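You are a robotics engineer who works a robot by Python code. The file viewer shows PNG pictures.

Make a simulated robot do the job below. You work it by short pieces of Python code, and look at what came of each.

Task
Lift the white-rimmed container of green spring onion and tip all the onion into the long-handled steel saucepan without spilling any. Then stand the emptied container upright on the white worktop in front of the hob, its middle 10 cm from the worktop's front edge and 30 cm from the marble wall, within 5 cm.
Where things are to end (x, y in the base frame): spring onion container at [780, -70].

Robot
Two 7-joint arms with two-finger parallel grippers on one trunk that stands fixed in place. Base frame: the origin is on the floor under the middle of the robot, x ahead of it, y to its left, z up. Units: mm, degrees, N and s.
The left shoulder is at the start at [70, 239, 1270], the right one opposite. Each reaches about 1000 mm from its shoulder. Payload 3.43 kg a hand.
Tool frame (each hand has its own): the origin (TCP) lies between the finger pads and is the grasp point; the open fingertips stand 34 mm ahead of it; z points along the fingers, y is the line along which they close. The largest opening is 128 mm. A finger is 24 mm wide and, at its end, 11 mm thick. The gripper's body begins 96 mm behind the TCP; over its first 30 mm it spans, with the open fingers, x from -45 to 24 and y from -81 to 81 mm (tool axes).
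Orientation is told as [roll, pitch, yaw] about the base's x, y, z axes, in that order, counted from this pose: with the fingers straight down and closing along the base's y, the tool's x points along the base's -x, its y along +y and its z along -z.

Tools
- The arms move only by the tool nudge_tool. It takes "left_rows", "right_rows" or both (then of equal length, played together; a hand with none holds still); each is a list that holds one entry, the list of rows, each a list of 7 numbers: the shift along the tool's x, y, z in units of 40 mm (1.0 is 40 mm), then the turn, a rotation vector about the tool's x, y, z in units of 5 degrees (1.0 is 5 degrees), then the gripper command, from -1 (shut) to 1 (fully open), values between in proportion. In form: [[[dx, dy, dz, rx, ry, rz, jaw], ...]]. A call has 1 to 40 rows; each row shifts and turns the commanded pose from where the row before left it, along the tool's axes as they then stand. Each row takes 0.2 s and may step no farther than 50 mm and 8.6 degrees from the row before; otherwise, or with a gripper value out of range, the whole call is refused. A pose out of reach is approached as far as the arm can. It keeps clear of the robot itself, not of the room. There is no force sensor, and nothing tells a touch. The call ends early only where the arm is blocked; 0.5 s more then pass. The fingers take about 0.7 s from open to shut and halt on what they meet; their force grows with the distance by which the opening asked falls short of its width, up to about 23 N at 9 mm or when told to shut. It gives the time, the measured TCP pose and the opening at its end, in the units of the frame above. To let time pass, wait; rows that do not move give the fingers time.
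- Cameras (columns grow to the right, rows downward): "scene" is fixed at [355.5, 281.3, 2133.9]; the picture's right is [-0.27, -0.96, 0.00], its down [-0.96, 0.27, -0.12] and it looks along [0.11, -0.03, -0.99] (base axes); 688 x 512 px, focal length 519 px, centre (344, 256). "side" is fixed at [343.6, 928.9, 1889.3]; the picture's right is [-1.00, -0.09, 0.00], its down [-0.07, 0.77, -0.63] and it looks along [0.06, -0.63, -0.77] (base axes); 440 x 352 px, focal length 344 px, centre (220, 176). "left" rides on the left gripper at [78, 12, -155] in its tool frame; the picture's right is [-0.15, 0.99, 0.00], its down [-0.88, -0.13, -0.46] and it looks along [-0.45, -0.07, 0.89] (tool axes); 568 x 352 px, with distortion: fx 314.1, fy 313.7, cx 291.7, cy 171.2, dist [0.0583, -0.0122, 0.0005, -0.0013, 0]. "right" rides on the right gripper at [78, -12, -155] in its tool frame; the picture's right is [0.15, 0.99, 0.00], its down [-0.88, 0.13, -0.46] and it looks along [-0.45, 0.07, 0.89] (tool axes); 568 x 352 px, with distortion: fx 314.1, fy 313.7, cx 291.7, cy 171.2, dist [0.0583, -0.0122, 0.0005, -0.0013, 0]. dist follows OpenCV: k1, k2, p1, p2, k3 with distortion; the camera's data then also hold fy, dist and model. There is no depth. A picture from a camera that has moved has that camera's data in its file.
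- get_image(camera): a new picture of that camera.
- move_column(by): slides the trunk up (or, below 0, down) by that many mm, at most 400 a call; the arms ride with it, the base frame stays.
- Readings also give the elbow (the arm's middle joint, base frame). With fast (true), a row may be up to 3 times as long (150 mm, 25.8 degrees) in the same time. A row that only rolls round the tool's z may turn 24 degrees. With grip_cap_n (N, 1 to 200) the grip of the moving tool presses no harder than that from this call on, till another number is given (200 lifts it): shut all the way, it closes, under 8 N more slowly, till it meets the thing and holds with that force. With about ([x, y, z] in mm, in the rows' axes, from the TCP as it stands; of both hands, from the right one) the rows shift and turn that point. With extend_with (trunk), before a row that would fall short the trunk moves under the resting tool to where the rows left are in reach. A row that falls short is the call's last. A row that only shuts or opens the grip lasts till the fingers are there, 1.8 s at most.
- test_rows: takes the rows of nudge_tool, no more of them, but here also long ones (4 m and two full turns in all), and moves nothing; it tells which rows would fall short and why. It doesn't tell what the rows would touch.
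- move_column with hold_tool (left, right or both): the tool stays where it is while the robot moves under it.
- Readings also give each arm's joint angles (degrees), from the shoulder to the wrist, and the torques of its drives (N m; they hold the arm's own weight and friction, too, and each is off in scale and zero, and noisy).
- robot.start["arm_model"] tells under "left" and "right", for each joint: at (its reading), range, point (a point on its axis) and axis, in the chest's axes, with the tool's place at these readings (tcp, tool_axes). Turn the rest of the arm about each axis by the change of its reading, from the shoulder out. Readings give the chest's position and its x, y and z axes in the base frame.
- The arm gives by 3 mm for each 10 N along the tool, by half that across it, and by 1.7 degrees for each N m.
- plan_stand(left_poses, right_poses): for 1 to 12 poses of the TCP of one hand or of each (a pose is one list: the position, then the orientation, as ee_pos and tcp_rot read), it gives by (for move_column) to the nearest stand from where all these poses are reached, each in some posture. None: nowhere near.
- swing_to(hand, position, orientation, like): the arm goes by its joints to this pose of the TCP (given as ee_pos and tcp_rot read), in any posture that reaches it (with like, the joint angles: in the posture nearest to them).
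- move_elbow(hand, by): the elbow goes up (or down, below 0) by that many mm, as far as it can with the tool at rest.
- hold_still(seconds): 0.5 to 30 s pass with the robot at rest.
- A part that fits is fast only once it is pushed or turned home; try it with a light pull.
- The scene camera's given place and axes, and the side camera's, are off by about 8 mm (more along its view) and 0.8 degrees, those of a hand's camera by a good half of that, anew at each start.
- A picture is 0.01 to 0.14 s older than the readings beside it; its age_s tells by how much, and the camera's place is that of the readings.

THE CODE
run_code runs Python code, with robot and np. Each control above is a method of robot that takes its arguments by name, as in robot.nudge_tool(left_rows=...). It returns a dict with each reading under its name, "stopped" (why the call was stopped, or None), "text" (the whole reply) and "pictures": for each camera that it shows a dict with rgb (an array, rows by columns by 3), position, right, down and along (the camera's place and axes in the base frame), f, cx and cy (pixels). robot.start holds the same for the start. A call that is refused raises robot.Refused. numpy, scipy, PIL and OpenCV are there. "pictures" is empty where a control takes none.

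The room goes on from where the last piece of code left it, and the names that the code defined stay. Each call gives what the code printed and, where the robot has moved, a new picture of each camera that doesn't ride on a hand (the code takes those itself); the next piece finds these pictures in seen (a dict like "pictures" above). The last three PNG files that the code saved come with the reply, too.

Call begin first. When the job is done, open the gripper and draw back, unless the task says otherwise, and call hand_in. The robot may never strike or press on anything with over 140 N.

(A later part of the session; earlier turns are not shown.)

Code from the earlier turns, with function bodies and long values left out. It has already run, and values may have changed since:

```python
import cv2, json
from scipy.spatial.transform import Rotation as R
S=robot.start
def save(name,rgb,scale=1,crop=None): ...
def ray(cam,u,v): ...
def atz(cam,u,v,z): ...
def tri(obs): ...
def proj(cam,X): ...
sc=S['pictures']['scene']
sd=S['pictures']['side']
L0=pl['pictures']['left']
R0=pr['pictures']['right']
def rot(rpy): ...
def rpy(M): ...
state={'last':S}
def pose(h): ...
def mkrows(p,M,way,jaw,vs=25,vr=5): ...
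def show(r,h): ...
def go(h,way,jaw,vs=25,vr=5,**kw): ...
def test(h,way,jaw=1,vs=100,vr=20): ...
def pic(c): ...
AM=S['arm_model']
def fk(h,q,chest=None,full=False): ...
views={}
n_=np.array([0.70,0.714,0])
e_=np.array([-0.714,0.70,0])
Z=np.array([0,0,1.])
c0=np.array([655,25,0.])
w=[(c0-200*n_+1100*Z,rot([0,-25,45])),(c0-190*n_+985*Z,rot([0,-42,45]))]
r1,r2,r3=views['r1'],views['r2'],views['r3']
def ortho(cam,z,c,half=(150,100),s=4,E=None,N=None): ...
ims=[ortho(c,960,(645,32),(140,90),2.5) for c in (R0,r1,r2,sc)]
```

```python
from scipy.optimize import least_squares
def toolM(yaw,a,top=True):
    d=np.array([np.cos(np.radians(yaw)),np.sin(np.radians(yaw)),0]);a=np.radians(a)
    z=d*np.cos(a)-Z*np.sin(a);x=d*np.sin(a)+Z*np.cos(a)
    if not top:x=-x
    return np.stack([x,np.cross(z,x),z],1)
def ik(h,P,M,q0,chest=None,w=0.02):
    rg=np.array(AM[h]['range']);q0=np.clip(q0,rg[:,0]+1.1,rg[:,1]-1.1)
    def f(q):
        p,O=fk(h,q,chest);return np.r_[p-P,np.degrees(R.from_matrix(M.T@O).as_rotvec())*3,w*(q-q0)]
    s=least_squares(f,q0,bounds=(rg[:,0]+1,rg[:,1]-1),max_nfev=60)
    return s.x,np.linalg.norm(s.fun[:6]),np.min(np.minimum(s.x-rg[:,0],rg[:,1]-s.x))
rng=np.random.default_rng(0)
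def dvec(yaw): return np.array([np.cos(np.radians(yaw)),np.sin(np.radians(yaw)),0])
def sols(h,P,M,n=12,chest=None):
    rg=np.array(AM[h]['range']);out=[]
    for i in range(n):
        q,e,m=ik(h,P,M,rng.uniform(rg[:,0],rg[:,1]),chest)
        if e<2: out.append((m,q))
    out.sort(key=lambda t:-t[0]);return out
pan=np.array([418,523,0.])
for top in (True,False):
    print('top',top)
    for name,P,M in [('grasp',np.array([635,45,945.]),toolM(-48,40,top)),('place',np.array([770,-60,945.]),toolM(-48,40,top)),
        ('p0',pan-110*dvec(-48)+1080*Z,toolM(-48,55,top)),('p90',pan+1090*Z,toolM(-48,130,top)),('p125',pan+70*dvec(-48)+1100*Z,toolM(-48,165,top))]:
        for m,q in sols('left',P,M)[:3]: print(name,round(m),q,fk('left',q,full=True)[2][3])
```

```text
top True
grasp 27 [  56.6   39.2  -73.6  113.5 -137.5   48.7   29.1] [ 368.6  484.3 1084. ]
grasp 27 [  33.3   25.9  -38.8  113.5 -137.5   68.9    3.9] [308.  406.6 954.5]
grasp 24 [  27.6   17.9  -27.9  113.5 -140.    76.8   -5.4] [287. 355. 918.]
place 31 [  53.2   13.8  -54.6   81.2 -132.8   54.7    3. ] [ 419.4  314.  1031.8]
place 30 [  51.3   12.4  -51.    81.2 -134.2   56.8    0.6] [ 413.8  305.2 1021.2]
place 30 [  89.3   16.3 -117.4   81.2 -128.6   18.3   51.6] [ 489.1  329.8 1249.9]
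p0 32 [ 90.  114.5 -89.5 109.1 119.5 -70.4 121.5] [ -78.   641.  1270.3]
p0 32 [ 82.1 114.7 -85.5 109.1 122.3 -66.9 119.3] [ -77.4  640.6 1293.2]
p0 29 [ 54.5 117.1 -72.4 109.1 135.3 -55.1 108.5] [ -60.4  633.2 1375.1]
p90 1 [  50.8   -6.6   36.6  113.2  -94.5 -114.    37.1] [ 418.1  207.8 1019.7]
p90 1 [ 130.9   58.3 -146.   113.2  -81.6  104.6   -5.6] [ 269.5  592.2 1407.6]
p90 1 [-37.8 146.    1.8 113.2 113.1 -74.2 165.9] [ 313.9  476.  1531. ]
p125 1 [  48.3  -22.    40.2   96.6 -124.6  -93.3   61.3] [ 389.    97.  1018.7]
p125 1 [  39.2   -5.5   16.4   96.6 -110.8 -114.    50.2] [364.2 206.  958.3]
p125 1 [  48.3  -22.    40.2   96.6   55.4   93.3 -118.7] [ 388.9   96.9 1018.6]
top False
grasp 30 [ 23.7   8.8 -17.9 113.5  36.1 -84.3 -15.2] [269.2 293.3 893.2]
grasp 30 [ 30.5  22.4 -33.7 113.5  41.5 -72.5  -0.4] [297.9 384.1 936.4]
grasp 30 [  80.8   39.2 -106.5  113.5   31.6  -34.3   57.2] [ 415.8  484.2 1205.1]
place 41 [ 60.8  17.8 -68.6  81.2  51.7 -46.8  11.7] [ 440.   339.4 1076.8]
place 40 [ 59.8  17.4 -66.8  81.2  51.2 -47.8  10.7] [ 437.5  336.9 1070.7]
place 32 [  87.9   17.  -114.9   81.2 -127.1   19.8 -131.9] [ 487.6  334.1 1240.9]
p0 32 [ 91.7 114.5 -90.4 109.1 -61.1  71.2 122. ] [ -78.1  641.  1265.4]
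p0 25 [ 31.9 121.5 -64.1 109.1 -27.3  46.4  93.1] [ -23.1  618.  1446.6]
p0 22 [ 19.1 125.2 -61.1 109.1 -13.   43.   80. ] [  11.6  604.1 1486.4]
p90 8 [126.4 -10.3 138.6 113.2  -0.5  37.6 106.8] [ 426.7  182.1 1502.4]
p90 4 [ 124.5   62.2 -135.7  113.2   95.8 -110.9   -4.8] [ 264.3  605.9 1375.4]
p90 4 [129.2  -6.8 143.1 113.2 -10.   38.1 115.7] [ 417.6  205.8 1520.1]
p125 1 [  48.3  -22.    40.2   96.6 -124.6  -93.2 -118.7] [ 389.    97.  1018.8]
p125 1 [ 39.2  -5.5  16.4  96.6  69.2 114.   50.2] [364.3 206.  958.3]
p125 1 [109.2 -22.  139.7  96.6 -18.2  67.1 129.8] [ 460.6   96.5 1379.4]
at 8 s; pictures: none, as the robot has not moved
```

```python
class Arm:
    def __init__(s,h):
        s.h=h;s.rg=np.array(AM[h]['range'])
        st=state['last'];s.c=np.array(S['chest position'])
        keep=state['last'];state['last']=S
        P,O,pts,ax=fk(h,np.zeros(7),full=True);state['last']=keep
        s.O0=O;s.ax=ax;s.sh=pts[1];s.el=pts[3];s.wr=pts[5];s.L=np.linalg.norm(P-s.wr)+0
        s.q4=np.linspace(20,144,250)
        Rm=R.from_rotvec(np.radians(s.q4)[:,None]*ax[3]);s.dist=np.linalg.norm(s.el+Rm.apply(s.wr-s.el)-s.sh,axis=1)
    def dav(s,Ms,a,b,c):
        # M=R(a,t1)R(b,t2)R(c,t3)
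        v=Ms@c; A=a@c-(a@b)*(b@c);B=a@np.cross(b,c);Cc=v@a-(a@b)*(b@c)
        ph=np.arctan2(B,A);dl=np.arccos(np.clip(Cc/np.hypot(A,B),-1,1));out=[]
        for t2 in (ph+dl,ph-dl):
            R2=R.from_rotvec(t2[:,None]*b);u=R2.apply(c)
            up=u-np.outer(u@a,a);vp=v-np.outer(v@a,a)
            t1=np.arctan2(np.cross(up,vp)@a,(up*vp).sum(1))
            R3=(R.from_rotvec(t1[:,None]*a)*R2).inv()*R.from_matrix(Ms)
            t3=R3.as_rotvec()@c
            out.append((np.degrees(np.stack([t1,t2,t3],1))+180)%360-180)
        return out
    def all(s,P,M,dz=0,n=72):
        W=P-s.L*M[:,2]-dz*Z;D=np.linalg.norm(W-s.sh)
        if D>s.dist[0] or D<s.dist[-1]:return np.zeros((0,7)),np.zeros(0),np.zeros((0,3))
        q4=np.interp(-D,-s.dist,s.q4);R4=R.from_rotvec(np.radians(q4)*s.ax[3])
        w0=s.el+R4.apply(s.wr-s.el)-s.sh;w0/=np.linalg.norm(w0);u=(W-s.sh)/D
        cr=np.cross(w0,u);Ra=R.from_rotvec(cr/np.linalg.norm(cr)*np.arctan2(np.linalg.norm(cr),w0@u))
        Rs=R.from_rotvec(np.linspace(0,2*np.pi,n,endpoint=False)[:,None]*u)*Ra
        el=s.sh+Rs.apply(s.el-s.sh)+dz*Z
        Rw=(Rs*R4).inv().as_matrix()@M@s.O0.T
        Q=[];E=[]
        for a in s.dav(Rs.as_matrix(),*s.ax[:3]):
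            for b in s.dav(Rw,*s.ax[4:]):
                Q.append(np.c_[a,np.full(n,q4),b]);E.append(el)
        Q=np.vstack(Q);E=np.vstack(E);m=np.minimum(Q-s.rg[:,0],s.rg[:,1]-Q).min(1);k=(m>0)&(E[:,2]>1060)
        return Q[k],m[k],E[k]
    def path(s,poses,dz=0,step=22):
        prev=None;hist=[]
        for P,M in poses:
            Q,m,E=s.all(P,M,dz)
            if len(Q)==0:return -1,None
            if prev is None:val=m;bk=None
            else:
                Dq=np.abs(Q[:,None]-prev[0][None]).max(2)
                V=np.where(Dq<step,prev[1][None],-1);bk=(V-1e-3*Dq).argmax(1);val=np.minimum(m,V[np.arange(len(Q)),bk])
            prev=(Q,val);hist.append((Q,bk))
        i=prev[1].argmax();best=prev[1][i];qs=[]
        for Q,bk in hist[::-1]:
            qs.append(Q[i]); i=bk[i] if bk is not None else 0
        return best,np.array(qs[::-1])
LA=Arm('left');print(LA.L,LA.sh,LA.dist[[0,-1]])
Q,m,E=LA.all(np.array([635,45,945.]),toolM(-48,40));print(len(Q),Q[m.argmax()],fk('left',Q[m.argmax()])[0])
def pourposes(yaw,a,top,phi,ths=np.arange(0,126,8.)):
    d=dvec(yaw);sd_=np.cross(Z,d);pd=dvec(yaw+phi);axis=np.cross(Z,pd)
    lip={0:d*95,90:sd_*48,-90:-sd_*48}.get(phi,d*90+np.sign(phi)*sd_*43)+Z*25
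    out=[]
    for th in ths:
        Rt=R.from_rotvec(np.radians(th)*axis).as_matrix()
        Lp=pan-pd*20+Z*np.interp(th,[0,50,90],[1110,1040,1010])
        out.append((Lp-Rt@lip,Rt@toolM(yaw,a,top)))
    return out
import time;t0=time.time()
yaws=range(-180,180,20);print(list(yaws))
for phi in (0,45,-45,90,-90):
  for top in (True,False):
    for dz in (0,180):
        print(phi,top,dz,[int(LA.path(pourposes(y,35,top,phi),dz)[0]) for y in yaws])
print(time.time()-t0)
```

```text
236.00841402311983 [  69.2  239.4 1269.2] [764.8 311.1]
24 [  67.5   40.3  -88.2  113.4   39.4  -42.  -139.8] [635.9  43.6 945.6]
[-180, -160, -140, -120, -100, -80, -60, -40, -20, 0, 20, 40, 60, 80, 100, 120, 140, 160]
0 True 0 [1, -1, -1, -1, 2, 6, 4, 8, 9, -1, -1, -1, -1, -1, 4, 4, 4, 13]
0 True 180 [3, -1, -1, -1, -1, 4, 11, 10, 11, 5, -1, -1, -1, 4, 9, 12, 10, 7]
0 False 0 [1, -1, -1, -1, 2, 6, 4, 8, 13, -1, -1, -1, -1, -1, 6, 4, 4, 9]
0 False 180 [3, -1, -1, -1, -1, 4, 11, 10, 15, 5, -1, -1, -1, 4, 9, 12, 10, 7]
45 True 0 [-1, -1, -1, -1, 9, 4, -1, -1, -1, -1, -1, -1, -1, -1, -1, -1, -1, -1]
45 True 180 [-1, -1, -1, 0, 6, 0, -1, -1, -1, 2, -1, -1, -1, 0, 3, 3, 5, -1]
45 False 0 [-1, -1, -1, -1, 9, 4, -1, -1, -1, -1, -1, -1, -1, -1, -1, -1, -1, -1]
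45 False 180 [-1, -1, -1, 0, 6, 1, -1, -1, -1, 2, -1, -1, -1, 0, 3, -1, 0, -1]
-45 True 0 [3, -1, -1, -1, 3, -1, -1, -1, -1, -1, -1, -1, -1, -1, -1, -1, -1, 2]
-45 True 180 [6, -1, -1, -1, 4, 11, 5, 3, 2, -1, -1, -1, -1, -1, -1, -1, -1, 1]
-45 False 0 [3, -1, -1, -1, 3, -1, -1, -1, -1, -1, -1, -1, -1, -1, -1, -1, -1, 2]
-45 False 180 [6, -1, -1, -1, 4, 11, 5, 3, 2, -1, -1, -1, -1, -1, -1, -1, -1, 3]
90 True 0 [-1, -1, -1, -1, -1, -1, 6, 14, 2, -1, -1, -1, -1, 0, -1, -1, 2, 0]
90 True 180 [6, -1, -1, -1, -1, -1, -1, 11, 14, 6, 4, 6, 11, 7, -1, 2, 4, 15]
90 False 0 [13, 6, -1, -1, -1, -1, 2, 9, 2, -1, -1, -1, -1, -1, -1, -1, 2, 7]
90 False 180 [9, -1, -1, -1, -1, -1, -1, 11, 14, 6, 4, 6, 3, 1, -1, 2, 5, 15]
-90 True 0 [-1, -1, -1, -1, -1, 13, 17, 19, 8, 0, -1, -1, -1, -1, -1, 1, 4, -1]
-90 True 180 [-1, -1, -1, -1, 7, 23, 27, 17, 27, 18, 5, 2, 2, -1, 1, 5, -1, -1]
-90 False 0 [-1, -1, -1, 8, 20, 35, 31, 19, 8, 0, -1, -1, -1, -1, -1, 1, 2, -1]
-90 False 180 [-1, -1, -1, -1, 11, 33, 46, 37, 27, 18, 12, 6, 0, -1, 1, 5, -1, -1]
26.362361669540405
at 8 s; pictures: none, as the robot has not moved
```

```python
t0=time.time()
yaws=list(range(-100,21,10))+list(range(80,201,20));print(yaws)
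ths=np.arange(0,146,8.)
for a in (10,22):
  for dz in (-100,40,180):
    print(a,dz,[int(LA.path(pourposes(y,a,True,0,ths),dz)[0]) for y in yaws])
print(time.time()-t0)
for y,dz in((-20,180),(-40,180),(-60,180)):
    m,qs=LA.path(pourposes(y,15,True,0,ths),dz);print(y,m)
    if m>0:
        for q in qs[::2]:print(q,fk('left',q,chest=LA.c+dz*Z,full=True)[2][3])
```

```text
[-100, -90, -80, -70, -60, -50, -40, -30, -20, -10, 0, 10, 20, 80, 100, 120, 140, 160, 180, 200]
10 -100 [-1, -1, 3, 2, 2, 3, 7, 3, 8, 5, -1, -1, -1, -1, -1, -1, 4, 5, -1, -1]
10 40 [-1, -1, 3, 2, 2, 2, 4, 8, 8, 5, -1, -1, -1, -1, -1, -1, 5, 5, -1, -1]
10 180 [-1, -1, -1, 6, -1, 7, 8, 8, 11, 11, -1, -1, -1, -1, -1, 2, 7, -1, -1, -1]
22 -100 [-1, -1, -1, -1, -1, 1, 5, 6, 8, 4, -1, -1, -1, -1, -1, -1, 4, 11, -1, -1]
22 40 [-1, -1, -1, -1, -1, 2, 4, 9, 8, 5, -1, -1, -1, -1, -1, 2, 5, 13, -1, -1]
22 180 [-1, -1, -1, 1, 4, 9, 8, 9, 11, 7, -1, -1, -1, -1, 5, 5, 6, 7, -1, -1]
9.210620164871216
-20 11.561257357512488
[ 147.1   79.4  121.1  108.9 -102.   -74.8  -10.7] [ 111.1  665.6 1483.7]
[139.9  67.4 123.1 117.  -93.1 -66.9 -11.7] [ 172.8  645.2 1545.3]
[106.7  40.5 127.2 123.2 -76.6 -86.   -5. ] [ 370.4  537.5 1520. ]
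[106.1  26.8 123.6 126.3 -73.5 -75.7   4.8] [ 429.9  456.5 1535.2]
[107.3  14.2 122.9 125.8 -77.4 -60.6  19.5] [ 464.4  371.  1554.7]
[111.1   7.  128.7 120.5 -94.4 -40.7  43.4] [ 470.3  316.7 1582.7]
[ 105.2   -2.6  128.1  111.1 -119.5  -41.7   76.6] [ 488.6  245.8 1542.7]
[  99.6   -7.   128.4   98.6 -143.1  -51.4  104.3] [ 494.9  212.1 1500.7]
[  88.6  -10.2  122.2   83.  -151.2  -69.5  115.7] [ 495.1  190.4 1421.5]
[  74.   -10.   108.9   63.9 -150.4  -91.1  118.6] [ 477.1  195.8 1321.9]
-40 8.784373493572915
[ 142.1   80.5  133.6   89.1 -126.4  -75.5   10.2] [ 116.2  665.8 1473.6]
[ 128.5   64.3  132.6   98.3 -113.   -72.5    2.9] [ 211.5  635.7 1534.8]
[ 95.9  35.2 122.4 106.8 -85.5 -97.3  -2.1] [ 403.4  508.8 1466.6]
[ 87.9  19.9 112.4 113.5 -77.  -98.    4.2] [ 461.2  413.3 1422.7]
[ 78.1   5.3 100.  117.8 -72.4 -98.4  15.8] [ 482.6  310.9 1356.9]
[  64.7   -6.    83.5  118.1  -71.6 -100.3   31.5] [ 459.   227.  1269.2]
[  52.3  -11.8   66.7  114.1  -76.  -101.5   47.2] [ 414.   181.2 1199.8]
[  43.3  -13.2   52.1  106.3  -83.6 -103.7   60.5] [ 373.8  167.2 1155.2]
[  37.7  -12.4   42.1   95.1  -92.1 -106.2   71.8] [ 347.2  169.2 1129.6]
[  37.3  -13.3   41.7   81.  -104.7 -105.2   82.9] [ 344.4  162.3 1128.7]
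-60 4.204192261394297
[  -9.6   86.9  -46.5   66.1   13.1   82.  -141. ] [  83.6  665.9 1399.8]
[  22.7   95.6  -76.6   78.1    3.8   65.4 -135.3] [  72.3  668.9 1462.3]
[  44.5  100.5  -86.4   89.8  -23.2   51.7 -112.2] [  38.6  666.6 1484.1]
[  77.8  101.9 -103.7  100.5  -62.9   54.4  -76.5] [  11.4  665.1 1454.6]
[  87.7   98.9 -106.5  109.6  -87.1   65.2  -51.7] [  34.   667.6 1442.1]
[  99.8   91.  -117.5  115.5 -100.8   78.3  -33.7] [  92.8  668.3 1438.8]
[  98.8   79.  -120.7  117.2 -106.2   89.4  -19.2] [ 180.2  654.5 1450.3]
[  95.6   65.6 -123.3  114.7 -105.9  100.2   -8.3] [ 272.   618.2 1451.9]
[  95.8   50.  -133.8  107.9  -99.9  104.5   -0.1] [ 363.6  552.2 1457. ]
[  92.    35.1 -142.8   97.5  -92.   107.5    3.2] [ 431.9  469.4 1436.6]
at 8 s; pictures: none, as the robot has not moved
```

```python
yaws=list(range(-180,180,15));print('   ',' '.join('%4d'%y for y in yaws))
for dz in (0,170):
  print('dz',dz)
  for th in range(0,151,15):
    row=[]
    for y in yaws:
        P,M=pourposes(y,20,True,0,[th])[0]
        Q,m,E=LA.all(P,M,dz,48);row.append(int(m.max()) if len(m) else -1)
    print('%3d'%th,' '.join('%4d'%v for v in row))
```

```text
-180 -165 -150 -135 -120 -105  -90  -75  -60  -45  -30  -15    0   15   30   45   60   75   90  105  120  135  150  165
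dz 0
  0   -1   -1   -1   -1   -1   -1    4   21   38   30   23   12   -1   -1   -1   -1   -1   -1   -1   -1   -1    2    9    7
 15    7   -1   -1   -1   -1    5   17   31   37   28   24   10   -1   -1   -1   -1   -1   -1    6    6    5    4   10   16
 30   21   15   10    9   14   23   31   38   37   32   21    9   -1   -1   -1   -1   -1   -1    6   11    9    8   10   16
 45   20   25   27   23   28   33   37   39   37   29   19   10    1   -1   -1   -1   -1   -1    8   17   16   16   14   15
 60   26   27   31   33   33   35   38   36   32   26   20   14    9    5    2    2    4    8   13   18   25   26   25   25
 75   33   34   34   34   34   33   31   29   27   25   22   20   19   17   17   16   17   18   20   22   24   27   29   31
 90   20   19   18   18   19   20   21   22   24   26   26   26   28   30   30   32   31   30   29   28   26   24   23   21
105    9    6    4    4    5    9   13   18   19   19   19   18   20   22   25   27   30   35   40   36   30   25   19   14
120    2   -1   -1   -1   -1    1    8   12   11   11   11   15   20   21   16   16   22   28   36   42   37   28   19   10
135    0   -1   -1   -1   -1   -1    5    4    3    5   11   16   15    5    0    0    4   13   24   38   40   33   21   10
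150    2   -1   -1   -1   -1   -1   -1   -1   -1    4    9   13   -1   -1   -1   -1   -1   -1   10   26   43   36   26   14
dz 170
  0   -1   -1   -1   -1   -1   -1   -1   20   30   31   40   26   14    4   -1   -1    2   -1   -1    4    7    4   13    4
 15    8   -1   -1   -1   -1    6   20   35   45   39   33   20    8   -1   -1   -1   -1    1    7   10    9    8   10   20
 30   24   19   15   15   19   24   34   49   45   38   27   15    4   -1   -1   -1   -1    2   11   14   16   17   18   16
 45   25   25   29   28   28   34   37   50   42   32   23   13    5   -1   -1   -1   -1    3   11   21   23   22   22   24
 60   31   31   34   32   35   38   45   39   34   27   21   15   10    6    4    4    6    9   14   20   26   30   31   33
 75   33   35   35   35   35   34   32   30   28   26   23   21   20   18   18   17   18   19   21   23   25   27   30   32
 90   22   21   20   20   21   22   23   24   23   22   22   22   22   26   30   33   33   32   31   30   28   26   25   23
105   14   10    8    8   10   13   17   16   14   15   16   18   20   22   24   26   33   36   44   39   34   29   23   18
120   10    5    2    1    4    7    9   10   11   12   12   15   20   23   18   16   21   31   39   51   43   35   26   18
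135   13    6    2    1    5   -1    1    3    9    9   11   18   17    8    1    2    7   15   27   41   52   44   33   22
150   21   13    9    8   12   -1   -1   -1    8    8   14    9   -1   -1   -1   -1   -1   -1    5   23   39   48   42   31
at 8 s; pictures: none, as the robot has not moved
```

```python
def dp(layers,step=20,cap=25):
    prev=None;hist=[]
    for Q,m,tag in layers:
        if len(Q)==0:return None
        c=np.maximum(0,cap-m)**2*0.5
        if prev is None:val=c;bk=None
        else:
            val=np.empty(len(Q));bk=np.empty(len(Q),int)
            for i0 in range(0,len(Q),300):
                D=np.abs(Q[i0:i0+300,None].astype(np.float32)-prev[0][None].astype(np.float32))
                V=prev[1][None]+(D**2).sum(2)*0.05+np.where(D.max(2)>step,1e6,0)+0.2*(((tag[i0:i0+300,None]-prev[2][None]+180)%360-180)**2)
                bk[i0:i0+300]=V.argmin(1);val[i0:i0+300]=V.min(1)
            val+=c
        prev=(Q,val,tag);hist.append((Q,m,tag,bk))
    i=prev[1].argmin();best=prev[1][i];out=[]
    for Q,m,tag,bk in hist[::-1]:
        out.append((Q[i],m[i],tag[i]));i=bk[i] if bk is not None else 0
    return best,out[::-1]
def layer(fn,ys,dz):
    Qs=[];ms=[];ts=[]
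    for y in ys:
        P,M=fn(y);Q,m,E=LA.all(P,M,dz,60);Qs.append(Q);ms.append(m);ts.append(np.full(len(m),y))
    return np.vstack(Qs),np.concatenate(ms),np.concatenate(ts)
def plan(a,top,dz,ys,thmax=137):
    G=np.array([635,45,950.]);lay=[];names=[]
    for z in (0,60,130):
        lay.append(layer(lambda y:(G+z*Z,toolM(y,a,top)),[-48],dz));names.append('g%d'%z)
    for s in np.linspace(0.1,0.9,9):
        lay.append(layer(lambda y:((G+130*Z)*(1-s)+s*pourposes(y,a,top,0,[0])[0][0],toolM(y,a,top)),ys,dz));names.append('c%.1f'%s)
    for th in np.arange(0,thmax,8):
        lay.append(layer(lambda y:pourposes(y,a,top,0,[th])[0],ys,dz));names.append('t%d'%th)
    return dp(lay),names
t0=time.time();res={}
for a,dz in((18,170),(18,0),(30,170)):
    (b,out),names=plan(a,True,dz,np.arange(-96,31,6));res[a,dz]=out
    print('a',a,'dz',dz,'cost',b,time.time()-t0)
    for nm,(q,m,y) in list(zip(names,out))[::2]+[(names[-1],out[-1])]:print(nm,y,int(m),q,fk('left',q,chest=LA.c+dz*Z,full=True)[2][3])
```

```text
a 18 dz 170 cost 1810.3830128586687 10.368781328201294
g0 -48 47 [  17.2   25.4  -42.1   90.4 -116.7   18.3  -35.1] [ 209.8  403.4 1068.1]
g130 -48 31 [  16.5   22.3  -28.8  108.5 -132.3   40.4  -18.3] [ 211.   388.  1062.1]
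c0.2 -48 27 [   3.3   29.5  -12.6  116.5 -115.6   44.4  -32.4] [ 122.7  444.6 1065.9]
c0.4 -48 26 [ -9.3  29.1   9.9 118.  -97.4  56.  -49.7] [  41.2  453.4 1068. ]
c0.6 -54 36 [-14.8  33.9  25.8 108.  -77.1  71.2 -67. ] [   9.3  490.7 1096.2]
c0.8 -54 36 [-23.4  41.4  35.6  95.9 -63.1  78.3 -79.9] [ -28.9  537.1 1145.7]
t0 -54 26 [-29.9  50.2  40.1  76.8 -51.5  88.  -94.2] [ -37.9  582.2 1203.6]
t16 -66 26 [-29.6  63.9  30.9  75.  -55.6  88.6 -97.5] [   8.   631.6 1275. ]
t32 -78 25 [-21.5  72.4  20.   77.8 -65.8  89.3 -98. ] [  54.3  651.2 1317.9]
t48 -90 36 [ -9.2  85.5  -4.9  85.8 -69.1  78.5 -99.5] [  95.6  666.3 1398.6]
t64 -84 41 [  5.5  95.7 -27.9 102.9 -80.9  64.9 -76.3] [  95.4  667.2 1469.7]
t80 -84 29 [  23.6   88.   -38.2  114.3 -104.6   81.9  -56.6] [ 106.9  666.9 1418.1]
t96 -66 11 [  50.7   78.6  -64.7  118.7 -113.7  103.3  -27.1] [ 166.2  653.5 1378.7]
t112 -66 2 [  76.8   67.9  -99.   117.3 -114.3  112.5  -14.6] [ 254.   624.3 1391.6]
t128 -60 6 [  94.4   49.7 -131.7  107.5  -99.9  108.8    0.1] [ 365.6  550.5 1441.2]
t136 -60 5 [  95.9   40.  -141.6  102.6  -93.8  106.4    2.6] [ 411.4  499.  1449.4]
a 18 dz 0 cost 1113.302912287651 17.59392213821411
g0 -48 31 [  76.6   41.3 -113.8  112.8  -31.4  -29.6  -70.8] [ 398.4  499.9 1178.1]
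g130 -48 21 [  92.9   44.1 -114.3  122.6   -8.6  -30.2  -81.4] [ 398.1  515.9 1273.4]
c0.2 -54 16 [  89.4   65.1 -110.4  127.2   -1.9   -9.7  -98.3] [ 277.   615.2 1256.7]
c0.4 -60 18 [ 106.2   81.6 -128.2  123.1   -7.3   16.6  -98.9] [ 159.4  659.4 1275.2]
c0.6 -72 19 [ 109.2   90.5 -127.   105.7  -15.1   53.2  -98.3] [  96.6  668.1 1258.7]
c0.8 -72 26 [ 106.    98.1 -120.7   92.1  -17.6   73.4 -100.5] [  42.7  667.6 1245.1]
t0 -60 34 [  98.7  108.7 -112.1   84.1  -17.6   80.  -101.7] [ -36.6  654.9 1241.4]
t16 -60 37 [ 82.2 109.3 -93.3  90.3 -30.1  75.3 -93. ] [ -40.6  654.6 1283.1]
t32 -60 36 [ 59.5 110.6 -72.   97.6 -40.2  69.5 -84.2] [ -30.7  651.2 1340.5]
t48 -60 34 [ 40.2 112.6 -53.3 105.3 -52.5  66.  -71. ] [  -6.6  644.9 1389.8]
t64 -60 31 [ 20.7 115.3 -34.  112.2 -64.5  66.8 -55.2] [  35.7  634.4 1435.2]
t80 -60 26 [  0.1 119.5 -15.1 117.3 -73.9  70.9 -39.5] [ 100.4  616.3 1473.4]
t96 -60 24 [-19.5 122.1   4.6 119.8 -81.2  82.7 -24.9] [ 176.5  600.6 1476. ]
t112 -72 19 [-35.1 127.3  18.5 124.8 -90.5  93.1 -20. ] [ 248.5  573.8 1471.1]
t128 -84 10 [ -48.8  133.7   26.5  132.1 -100.4  104.5  -11.5] [ 319.1  538.9 1449.7]
t136 -84 6 [-55.  140.   26.8 131.4 -99.3 108.2  -4.5] [ 362.5  503.2 1439.9]
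a 30 dz 170 cost 2562.4782510344794 27.328148365020752
g0 -48 35 [  63.    34.2 -111.5   95.   -28.1  -22.3  -78.3] [ 394.7  455.4 1260.6]
g130 -48 27 [  81.9   37.2 -119.8  110.8  -10.9  -28.3  -83.1] [ 421.6  476.1 1373.4]
c0.2 -48 24 [  81.8   54.6 -122.9  119.9  -21.7  -22.5  -81.7] [ 334.4  572.9 1384.1]
c0.4 -48 21 [  71.4   74.5 -112.3  122.4  -26.    -7.6  -88.4] [ 201.4  644.2 1382.3]
c0.6 -54 30 [  63.1   88.2 -104.4  113.5   -6.    19.4 -116.4] [ 105.5  666.7 1412.5]
c0.8 -48 25 [  77.8  100.4 -121.7  107.5   -2.8   31.5 -122.5] [  16.9  665.8 1433.8]
t0 -36 14 [  99.5  119.  -132.3  102.4  -23.6   40.  -105. ] [-111.1  625.9 1387.5]
t16 -36 24 [  98.   119.5 -122.7  109.8  -58.4   41.1  -69.7] [-113.3  626.  1396.3]
t32 -30 22 [ 117.5  123.7 -124.4  120.   -93.7   64.   -32.5] [-113.1  611.  1324.1]
t48 -18 16 [  94.8  109.1 -113.7  127.7 -103.9   63.9    2.8] [ -40.8  654.2 1417.5]
t64 6 16 [ 109.    95.9 -125.5  127.2  -99.2   81.2   38.6] [  58.6  668.3 1416.3]
t80 12 4 [ 120.5   81.3 -142.8  113.5  -81.5   82.6   39.6] [ 155.3  659.8 1460.5]
t96 0 18 [ 101.8   69.6 -128.6   98.7  -74.1   94.8   24.3] [ 242.8  632.1 1455.5]
t112 -12 10 [  97.2   55.3 -133.2   85.9  -70.2  104.2   11.8] [ 333.7  577.8 1450.9]
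t128 -30 3 [  94.    39.4 -143.7   80.1  -71.9  108.8    1. ] [ 413.8  496.1 1438. ]
t136 -36 0 [  90.5   33.4 -146.1   76.8  -73.4  112.5   -1.6] [ 437.3  459.7 1416. ]
at 8 s; pictures: none, as the robot has not moved
```

```python
def plan(a,top,dz,ys,thmax=137,nc=22):
    G=np.array([635,45,950.]);lay=[];names=[]
    for z in (0,60,130):
        lay.append(layer(lambda y:(G+z*Z,toolM(y,a,top)),[-48],dz));names.append('g%d'%z)
    for s in np.minimum(1,np.linspace(0.1,1.5,nc)):
        lay.append(layer(lambda y:((G+130*Z)*(1-s)+s*pourposes(y,a,top,0,[10])[0][0],toolM(y,a+10*s,top)),ys,dz));names.append('c%.1f'%s)
    for th in np.arange(16,thmax,8):
        lay.append(layer(lambda y:pourposes(y,a,top,0,[th])[0],ys,dz));names.append('t%d'%th)
    return dp(lay,step=24),names
t0=time.time()
for a,top,dz in((45,True,170),(45,False,170),(45,True,0),(45,False,0)):
    (b,out),names=plan(a,top,dz,np.arange(-264,-35,12));res[a,top,dz]=out
    print('a',a,top,'dz',dz,'cost',b,time.time()-t0)
    for nm,(q,m,y) in list(zip(names,out))[::3]+[(names[-1],out[-1])]:print(nm,y,int(m),q,fk('left',q,chest=LA.c+dz*Z,full=True)[2][3])
```

```text
a 45 True dz 170 cost 1245.9592661610316 10.876136541366577
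g0 -48 22 [  25.5   22.7  -43.    96.7 -141.7   55.2   -6.2] [ 264.8  384.7 1085.6]
c0.1 -60 33 [  29.2   29.7  -31.4  110.8 -123.    74.5  -16.6] [ 279.3  437.1 1121.1]
c0.3 -84 31 [ 28.8  41.8 -24.9 102.9 -95.5  83.4 -51.2] [ 253.5  515.2 1166.4]
c0.5 -84 29 [ 18.5  52.9 -14.  102.8 -87.5  85.7 -61.5] [ 183.6  576.7 1199.2]
c0.7 -84 26 [  5.9  61.9  -1.6  96.8 -80.4  88.3 -75.2] [ 122.8  617.2 1242.1]
c0.9 -84 28 [ -7.7  72.9   5.1  84.8 -70.6  86.8 -93. ] [  85.   649.9 1313.5]
c1.0 -84 26 [ -12.4   76.1    7.5   76.2  -67.5   88.6 -102.3] [  79.7  656.5 1336.7]
c1.0 -84 26 [ -12.4   76.1    7.5   76.2  -67.5   88.6 -102.3] [  79.7  656.5 1336.7]
c1.0 -84 30 [ -14.    79.4    4.    76.2  -63.1   84.8 -104. ] [  82.4  661.  1357.7]
t32 -108 20 [ -45.4  109.2    7.5   85.9  -55.5   58.3 -117.9] [ 195.2  642.5 1518.7]
t56 -156 23 [ -42.8  116.7    5.1  107.9  -93.3   40.  -120.8] [ 225.5  620.8 1560.8]
t80 -204 23 [ -19.   108.1  -23.6  120.5 -123.6   10.8 -146.5] [ 136.7  650.6 1544.2]
t104 -228 17 [ -17.3  105.   -40.1  105.5 -146.   -37.5 -149.4] [ 119.9  658.7 1518.6]
t128 -228 16 [ -10.8   91.7  -50.5   89.6 -144.   -66.2 -155.7] [  87.3  668.4 1423.9]
t136 -228 17 [ -15.9   85.8  -44.4   83.  -145.2  -74.9 -154.8] [  77.   665.1 1381.7]
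a 45 False dz 170 cost 1103.1069448628705 21.64668321609497
g0 -48 42 [ 22.7  19.7 -37.5  96.7  37.4 -58.2 -10.8] [ 251.9  365.5 1071.7]
c0.1 -60 31 [ 24.9  21.9 -21.3 110.8  53.  -83.3 -22.9] [ 266.3  388.3 1088. ]
c0.3 -60 26 [ 15.6  33.8 -10.1 117.8  63.8 -84.9 -27.7] [ 197.1  473.  1102.4]
c0.5 -60 25 [  3.   43.8   5.1 118.6  75.4 -85.  -37.1] [ 117.8  538.4 1134.8]
c0.7 -60 29 [-12.3  51.2  22.1 113.2  86.3 -85.3 -50.6] [  44.   581.1 1180.2]
c0.9 -60 28 [-27.5  56.7  37.  102.   95.4 -86.2 -66.7] [  -8.3  608.6 1233.9]
c1.0 -60 28 [-34.5  59.5  42.7  94.3  99.4 -86.8 -75.5] [ -23.1  620.  1262.8]
c1.0 -60 28 [-34.5  59.5  42.7  94.3  99.4 -86.8 -75.5] [ -23.1  620.  1262.8]
c1.0 -60 26 [-39.9  62.4  42.8  94.3 103.1 -82.  -76.5] [ -27.2  629.4 1287.2]
t32 -96 28 [ -37.4   96.6   12.2   89.9  110.   -66.5 -100.4] [ 128.9  664.1 1465.4]
t56 -144 24 [ -41.2  116.4    2.9  107.6   85.9  -41.3 -109.4] [ 220.   622.4 1562.8]
t80 -204 23 [ -24.2  112.3  -22.5  120.5   31.7   -6.7 -119.5] [ 158.6  640.4 1565.4]
t104 -240 36 [ -19.6  101.6  -32.1   98.8   12.1   45.4 -135.2] [ 118.5  662.5 1495.8]
t128 -240 31 [ -13.    85.9  -36.9   79.9   15.3   73.  -140.1] [  83.3  665.3 1384.8]
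t136 -240 32 [  -7.4   80.2  -41.2   72.3   16.1   82.4 -140. ] [  81.5  657.9 1343.2]
a 45 True dz 0 cost 1085.005574328773 30.922334671020508
g0 -48 31 [  53.6   35.8  -65.6  112.7 -132.7   59.4   22.7] [ 370.9  466.2 1064.3]
c0.1 -60 25 [  53.4   38.4  -41.8  118.  -108.8   78.     2.2] [ 364.1  488.7 1081.1]
c0.3 -84 33 [ 52.6  52.8 -38.4 109.4 -79.1  81.9 -36.7] [ 303.3  568.6 1123.2]
c0.5 -84 30 [ 42.5  66.7 -28.6 108.8 -70.3  84.8 -49.2] [ 214.5  627.  1154.2]
c0.7 -84 30 [ 27.7  81.9 -20.  102.3 -60.2  84.7 -67.5] [ 129.8  662.  1220.9]
c0.9 -84 35 [ 11.2 100.4 -23.   90.  -43.   79.7 -95.2] [  86.1  663.  1339.4]
c1.0 -84 31 [  11.8  102.7  -28.2   81.5  -40.2   83.7 -104.9] [  81.3  660.7 1353.2]
c1.0 -84 31 [  11.8  102.7  -28.2   81.5  -40.2   83.7 -104.9] [  81.3  660.7 1353.2]
c1.0 -84 36 [   0.   108.9  -26.7   81.5  -30.7   78.7 -112.1] [  98.3  649.4 1394.6]
t32 -108 27 [ -18.5  119.8  -10.1   88.   -44.7   70.1 -120.4] [ 165.7  613.7 1457.1]
t56 -144 23 [ -14.8  123.    -5.8  109.2  -74.1   54.2 -123.5] [ 159.4  600.2 1484.7]
t80 -180 14 [   5.2  123.   -28.4  129.2 -107.7   25.1 -129. ] [  77.7  607.  1491.7]
t104 -216 23 [  11.   123.3  -55.6  120.9 -138.8  -30.7 -137.5] [  46.7  611.9 1482.5]
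t128 -216 20 [  36.8  113.   -84.9  114.2 -135.6  -50.5 -151.3] [ -10.8  646.4 1381.7]
t136 -216 18 [  49.8  110.1  -98.2  110.8 -136.2  -57.4 -153.1] [ -22.8  652.9 1341.7]
a 45 False dz 0 cost 1086.3036211995934 39.91298198699951
g0 -48 31 [ 53.6  35.8 -65.6 112.7  47.3 -59.4  22.7] [ 370.9  466.2 1064.3]
c0.1 -60 25 [ 53.4  38.4 -41.8 118.   71.2 -78.    2.2] [ 364.1  488.7 1081.1]
c0.3 -84 33 [ 52.6  52.8 -38.4 109.4 100.9 -81.9 -36.7] [ 303.3  568.6 1123.2]
c0.5 -84 30 [ 42.5  66.7 -28.6 108.8 109.7 -84.8 -49.2] [ 214.5  627.  1154.2]
c0.7 -84 30 [ 27.7  81.9 -20.  102.3 119.8 -84.7 -67.5] [ 129.8  662.  1220.9]
c0.9 -84 26 [ 11.2 100.4 -23.   90.  137.  -79.7 -95.2] [  86.1  663.  1339.4]
c1.0 -84 24 [  11.8  102.7  -28.2   81.5  139.8  -83.7 -104.9] [  81.3  660.7 1353.2]
c1.0 -84 24 [  11.8  102.7  -28.2   81.5  139.8  -83.7 -104.9] [  81.3  660.7 1353.2]
c1.0 -84 24 [  11.8  102.7  -28.2   81.5  139.8  -83.7 -104.9] [  81.3  660.7 1353.2]
t32 -108 34 [ -16.7  112.5   -2.2   88.   125.8  -77.  -114.2] [ 147.3  635.5 1416.5]
t56 -144 23 [ -14.8  123.    -5.8  109.2  105.9  -54.2 -123.5] [ 159.4  600.2 1484.7]
t80 -180 14 [   5.2  123.   -28.4  129.2   72.3  -25.1 -129. ] [  77.7  607.  1491.7]
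t104 -216 23 [  18.2  120.8  -57.9  120.9   31.    27.3 -128. ] [  24.5  621.3 1461.2]
t128 -216 26 [  48.2  112.9  -91.4  114.2   38.4   46.9 -145.8] [ -32.9  646.8 1360.1]
t136 -216 23 [  62.   111.  -105.5  110.8   38.4   53.8 -148.2] [ -44.2  650.7 1320.4]
at 8 s; pictures: none, as the robot has not moved
```

```python
r=go('right',[((500,-170,1080),rot([0,-35,45]))],1)
w=[((400,500,1270),rot([0,0,0]))]
test('left',w); r=go('left',w,1); views['l1']=pic('left')
w=[((320,560,1250),rot([0,-15,30]))]
test('left',w); r=go('left',w,1); views['l2']=pic('left')
w=[((420,400,1200),rot([0,-10,75]))]
test('left',w)
save('a.png',views['l1']['rgb'],2);save('b.png',views['l2']['rgb'],2)
```

```text
t 10.4 stopped None right [499.6, -170.2, 1077.9] [0.0, -35.4, 45.0] w 128.0 q [88.8, 60.0, -87.9, 140.5, -112.0, 62.9, -139.2] el [312.5, -592.5, 1261.5]
3 every row is in reach
t 13.7 stopped None left [399.8, 499.4, 1270.7] [-0.1, -0.1, -0.1] w 127.9 q [-2.6, 107.8, 27.2, 113.3, -63.3, 103.8, -148.6] el [104.7, 643.3, 1412.1]
2 every row is in reach
t 16.6 stopped None left [318.8, 562.3, 1250.7] [0.0, -14.9, 29.9] w 127.9 q [56.9, 112.3, -28.8, 127.0, -73.8, 96.6, -127.3] el [-39.1, 640.6, 1377.4]
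3 every row is in reach
at 17 s; pictures: scene, side, a.png, b.png
```

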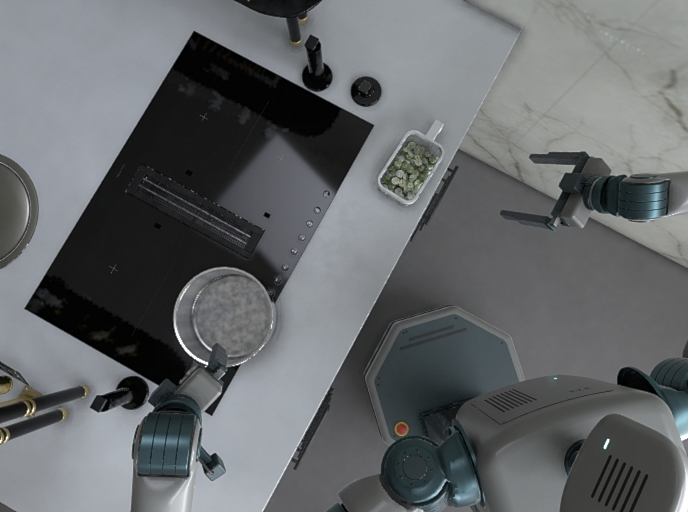

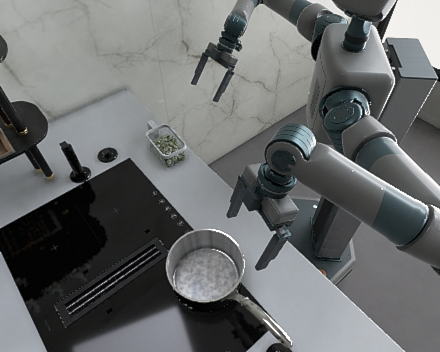

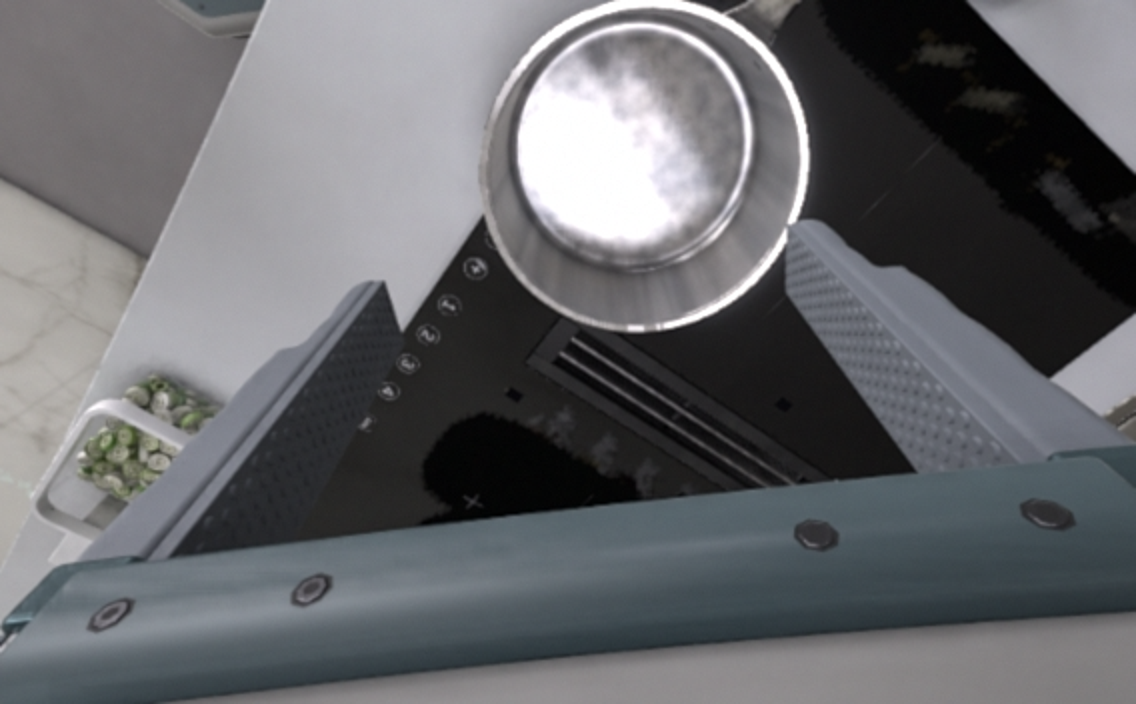

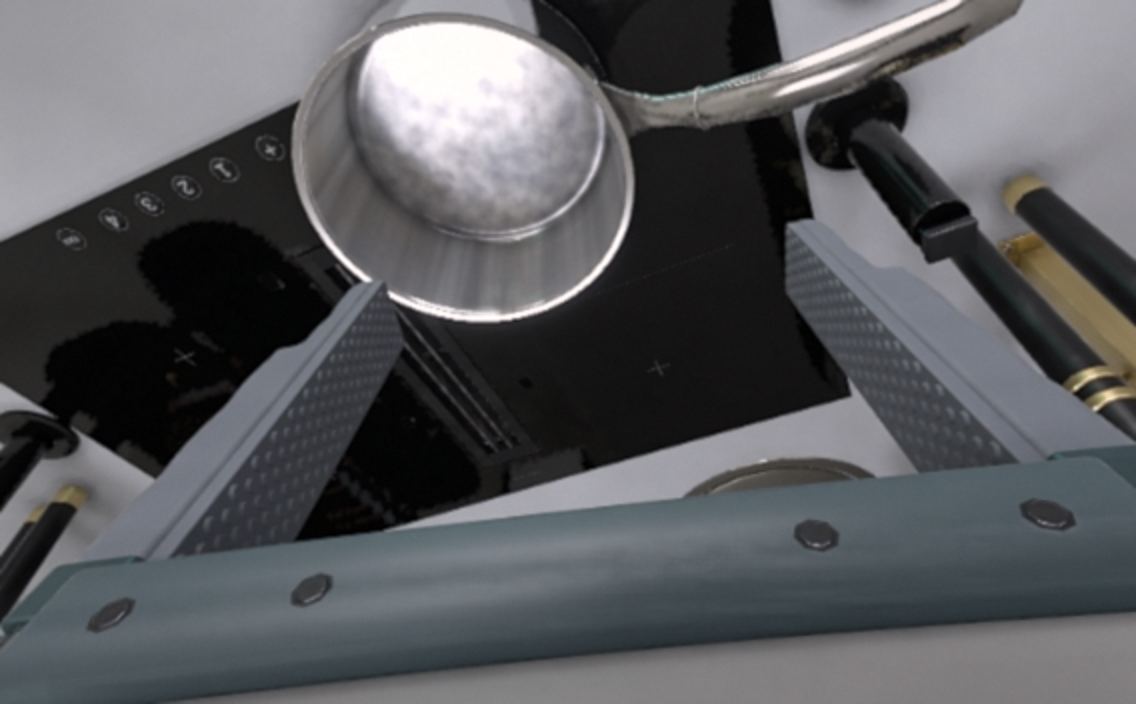

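```python
l1,l2=views['l1'],views['l2'];sc2=seen['scene']
obs=[(l1,[(481,180),(808,150),(645,331),(640,0),(520,62),(762,42),(530,288),(765,275)],2),
     (l2,[(293,145),(634,185),(485,322),(440,14),(345,48),(570,60),(345,267),(590,275)],2),
     (L0,[(722,110),(1015,45),(850,230),(760,195),(960,175)],2),
     (sc2,[(173.3,315),(276.5,315),(226,266.5),(188,280),(262,280),(262,351),(188,351)],1),
     (sd,[(499,797),(735,797),(617,686),(617,909)],3)]
def fitc(obs):
    def f(x):
        return np.array([np.linalg.norm(atz(c,u/s-(.25 if s>1 else 0),v/s-(.25 if s>1 else 0),x[2])[:2]-x[:2])-x[3] for c,ps,s in obs for u,v in ps])
    s=least_squares(f,[418,523,1000,105]);return s.x,s.fun
print(fitc(obs));print(fitc(obs[:3]))
print('handle tip',tri([(sc,148,448),(l2,509,3),(sd,290,345)]))
print('post top',tri([(sc,99,404),(l2,474,120)]))
print('cross',tri([(L0,315.7,205.3),(l1,236,250.7),(l2,92.7,178.3)]),tri([(R0,458,182.5),(r1,477,206.3)]))
print('cross2',tri([(L0,531.3,119.5),(l2,328.7,184)]))
print('hobBL',tri([(sc,25,308),(l2,424.5,198)]))
```

```text
(array([ 423.8,  531.3, 1014. ,  106.5]), array([-4.7,  1.6, -0.8, -2.3, -3.6,  0.9, -4.1,  3.1, -4.8,  2.5, -1. ,
       -1.6, -4.3,  0.6, -3.5, -3.2, -0.3,  1.5, -0.7, -5.7,  2. ,  0.5,
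        8.1,  3.8,  5.8,  8.7,  3.6, -5.4, -5.2,  5.6,  7. , -4. ]))
(array([ 424.9,  534.6, 1010.7,  105.9]), array([-0.2, -0.1,  0.6, -1. , -0.1,  0.2, -0.3,  2.1, -0.1,  0.8,  0.1,
        0.4, -0.7,  0.4,  0.5, -4.5,  3. ,  0.8,  0.1, -3.2,  1.4]))
handle tip (array([ 212.2,  726.9, 1079.5]), [5.7, 4.2, 4.0])
post top (array([ 321.7,  799.5, 1071.1]), [0.7, 0.7])
cross (array([763.9, 324.4, 897.2]), [1.2, 1.1, 1.5]) (array([759.6, 302.1, 924.6]), [0.6, 0.6])
cross2 (array([612.3, 778.8, 905.2]), [0.5, 0.5])
hobBL (array([ 579.8, 1000.5,  903.7]), [0.8, 0.8])
at 17 s; pictures: none, as the robot has not moved
```

```python
pan=np.array([424,533,0.])
d0=dvec(-48)
Mv=toolM(-48,55);Pv=np.array([640,38,960.])-150*Mv[:,2]
w=[((450,380,1230),toolM(-90,80)),(Pv+60*Z,Mv),(Pv,Mv)]
test('left',w)
r=go('left',w,1); views['l3']=pic('left')
save('a.png',views['l3']['rgb'],2)
```

```text
9 every row is in reach
t 23.6 stopped None left [584.4, 103.1, 1081.3] [0.1, 34.7, 132.1] w 127.9 q [-57.7, 143.0, 48.2, 124.5, -108.8, 31.2, 49.1] el [381.6, 479.3, 1441.8]
at 24 s; pictures: scene, side, a.png
```

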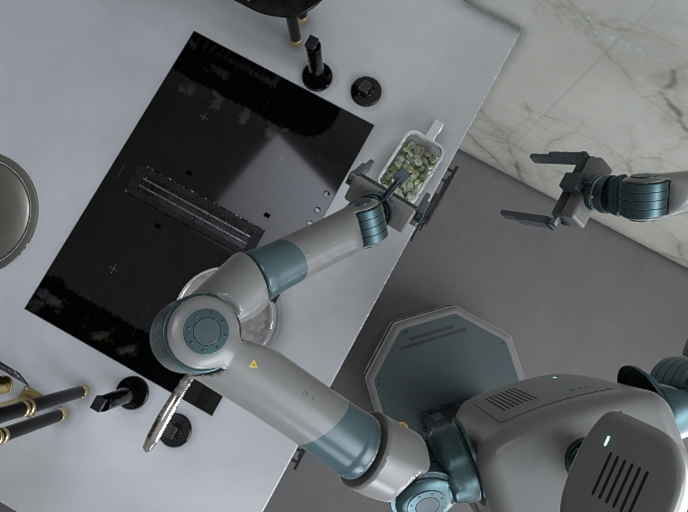

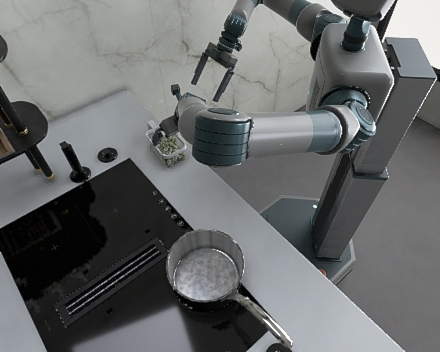

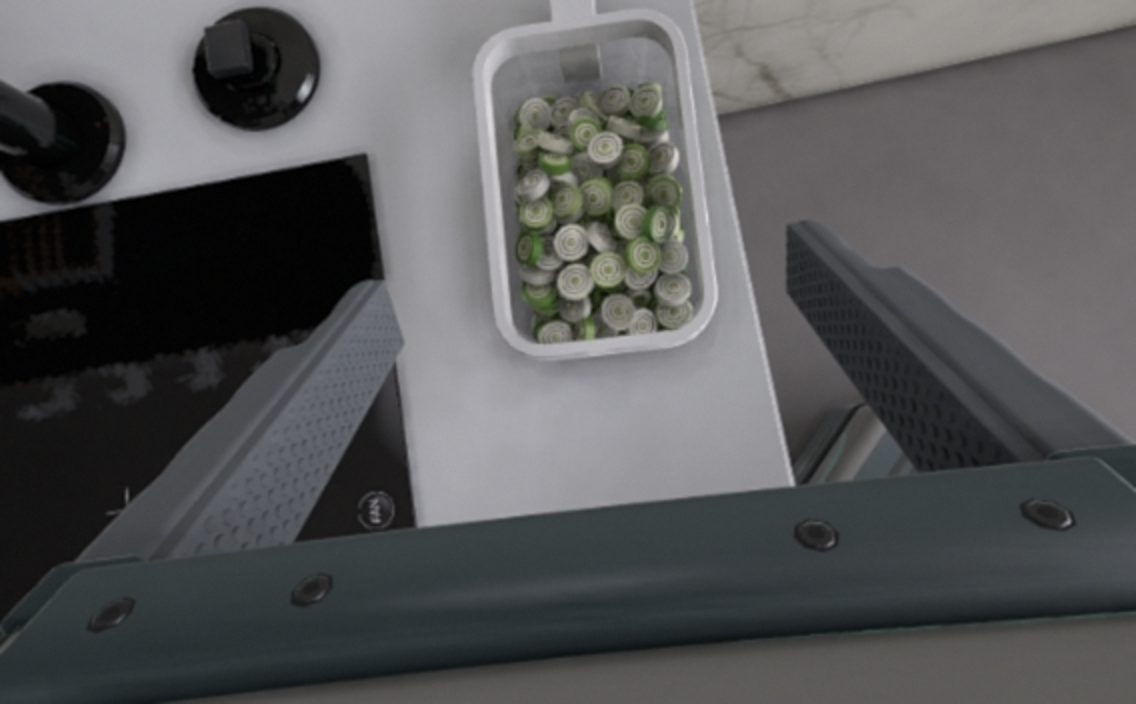

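```python
l3=views['l3']
print('hob',tri([(l3,183.3,76.7),(r1,332.8,195.3),(r2,184.3,193.8)]), atz(l3,183.3,76.7,899))
s0=np.cross(Z,d0)
ims=[ortho(c,972,(642,33),(140,70),2.5,E=-d0,N=s0) for c in (l3,r1,r2,R0)]
for im in ims:
    cv2.rectangle(im,(int((140-79)*2.5),int((70-48)*2.5)),(int((140+79)*2.5),int((70+48)*2.5)),(255,0,255),1)
save('a.png',np.vstack([np.hstack(ims[:2]),np.hstack(ims[2:])]))
save('b.png',l3['rgb'],6,(220,0,380,190))
```

```text
hob (array([777.2,  74.7, 913.4]), [2.6, 2.7, 1.8]) [783.3  72.9 899. ]
at 24 s; pictures: a.png, b.png
```

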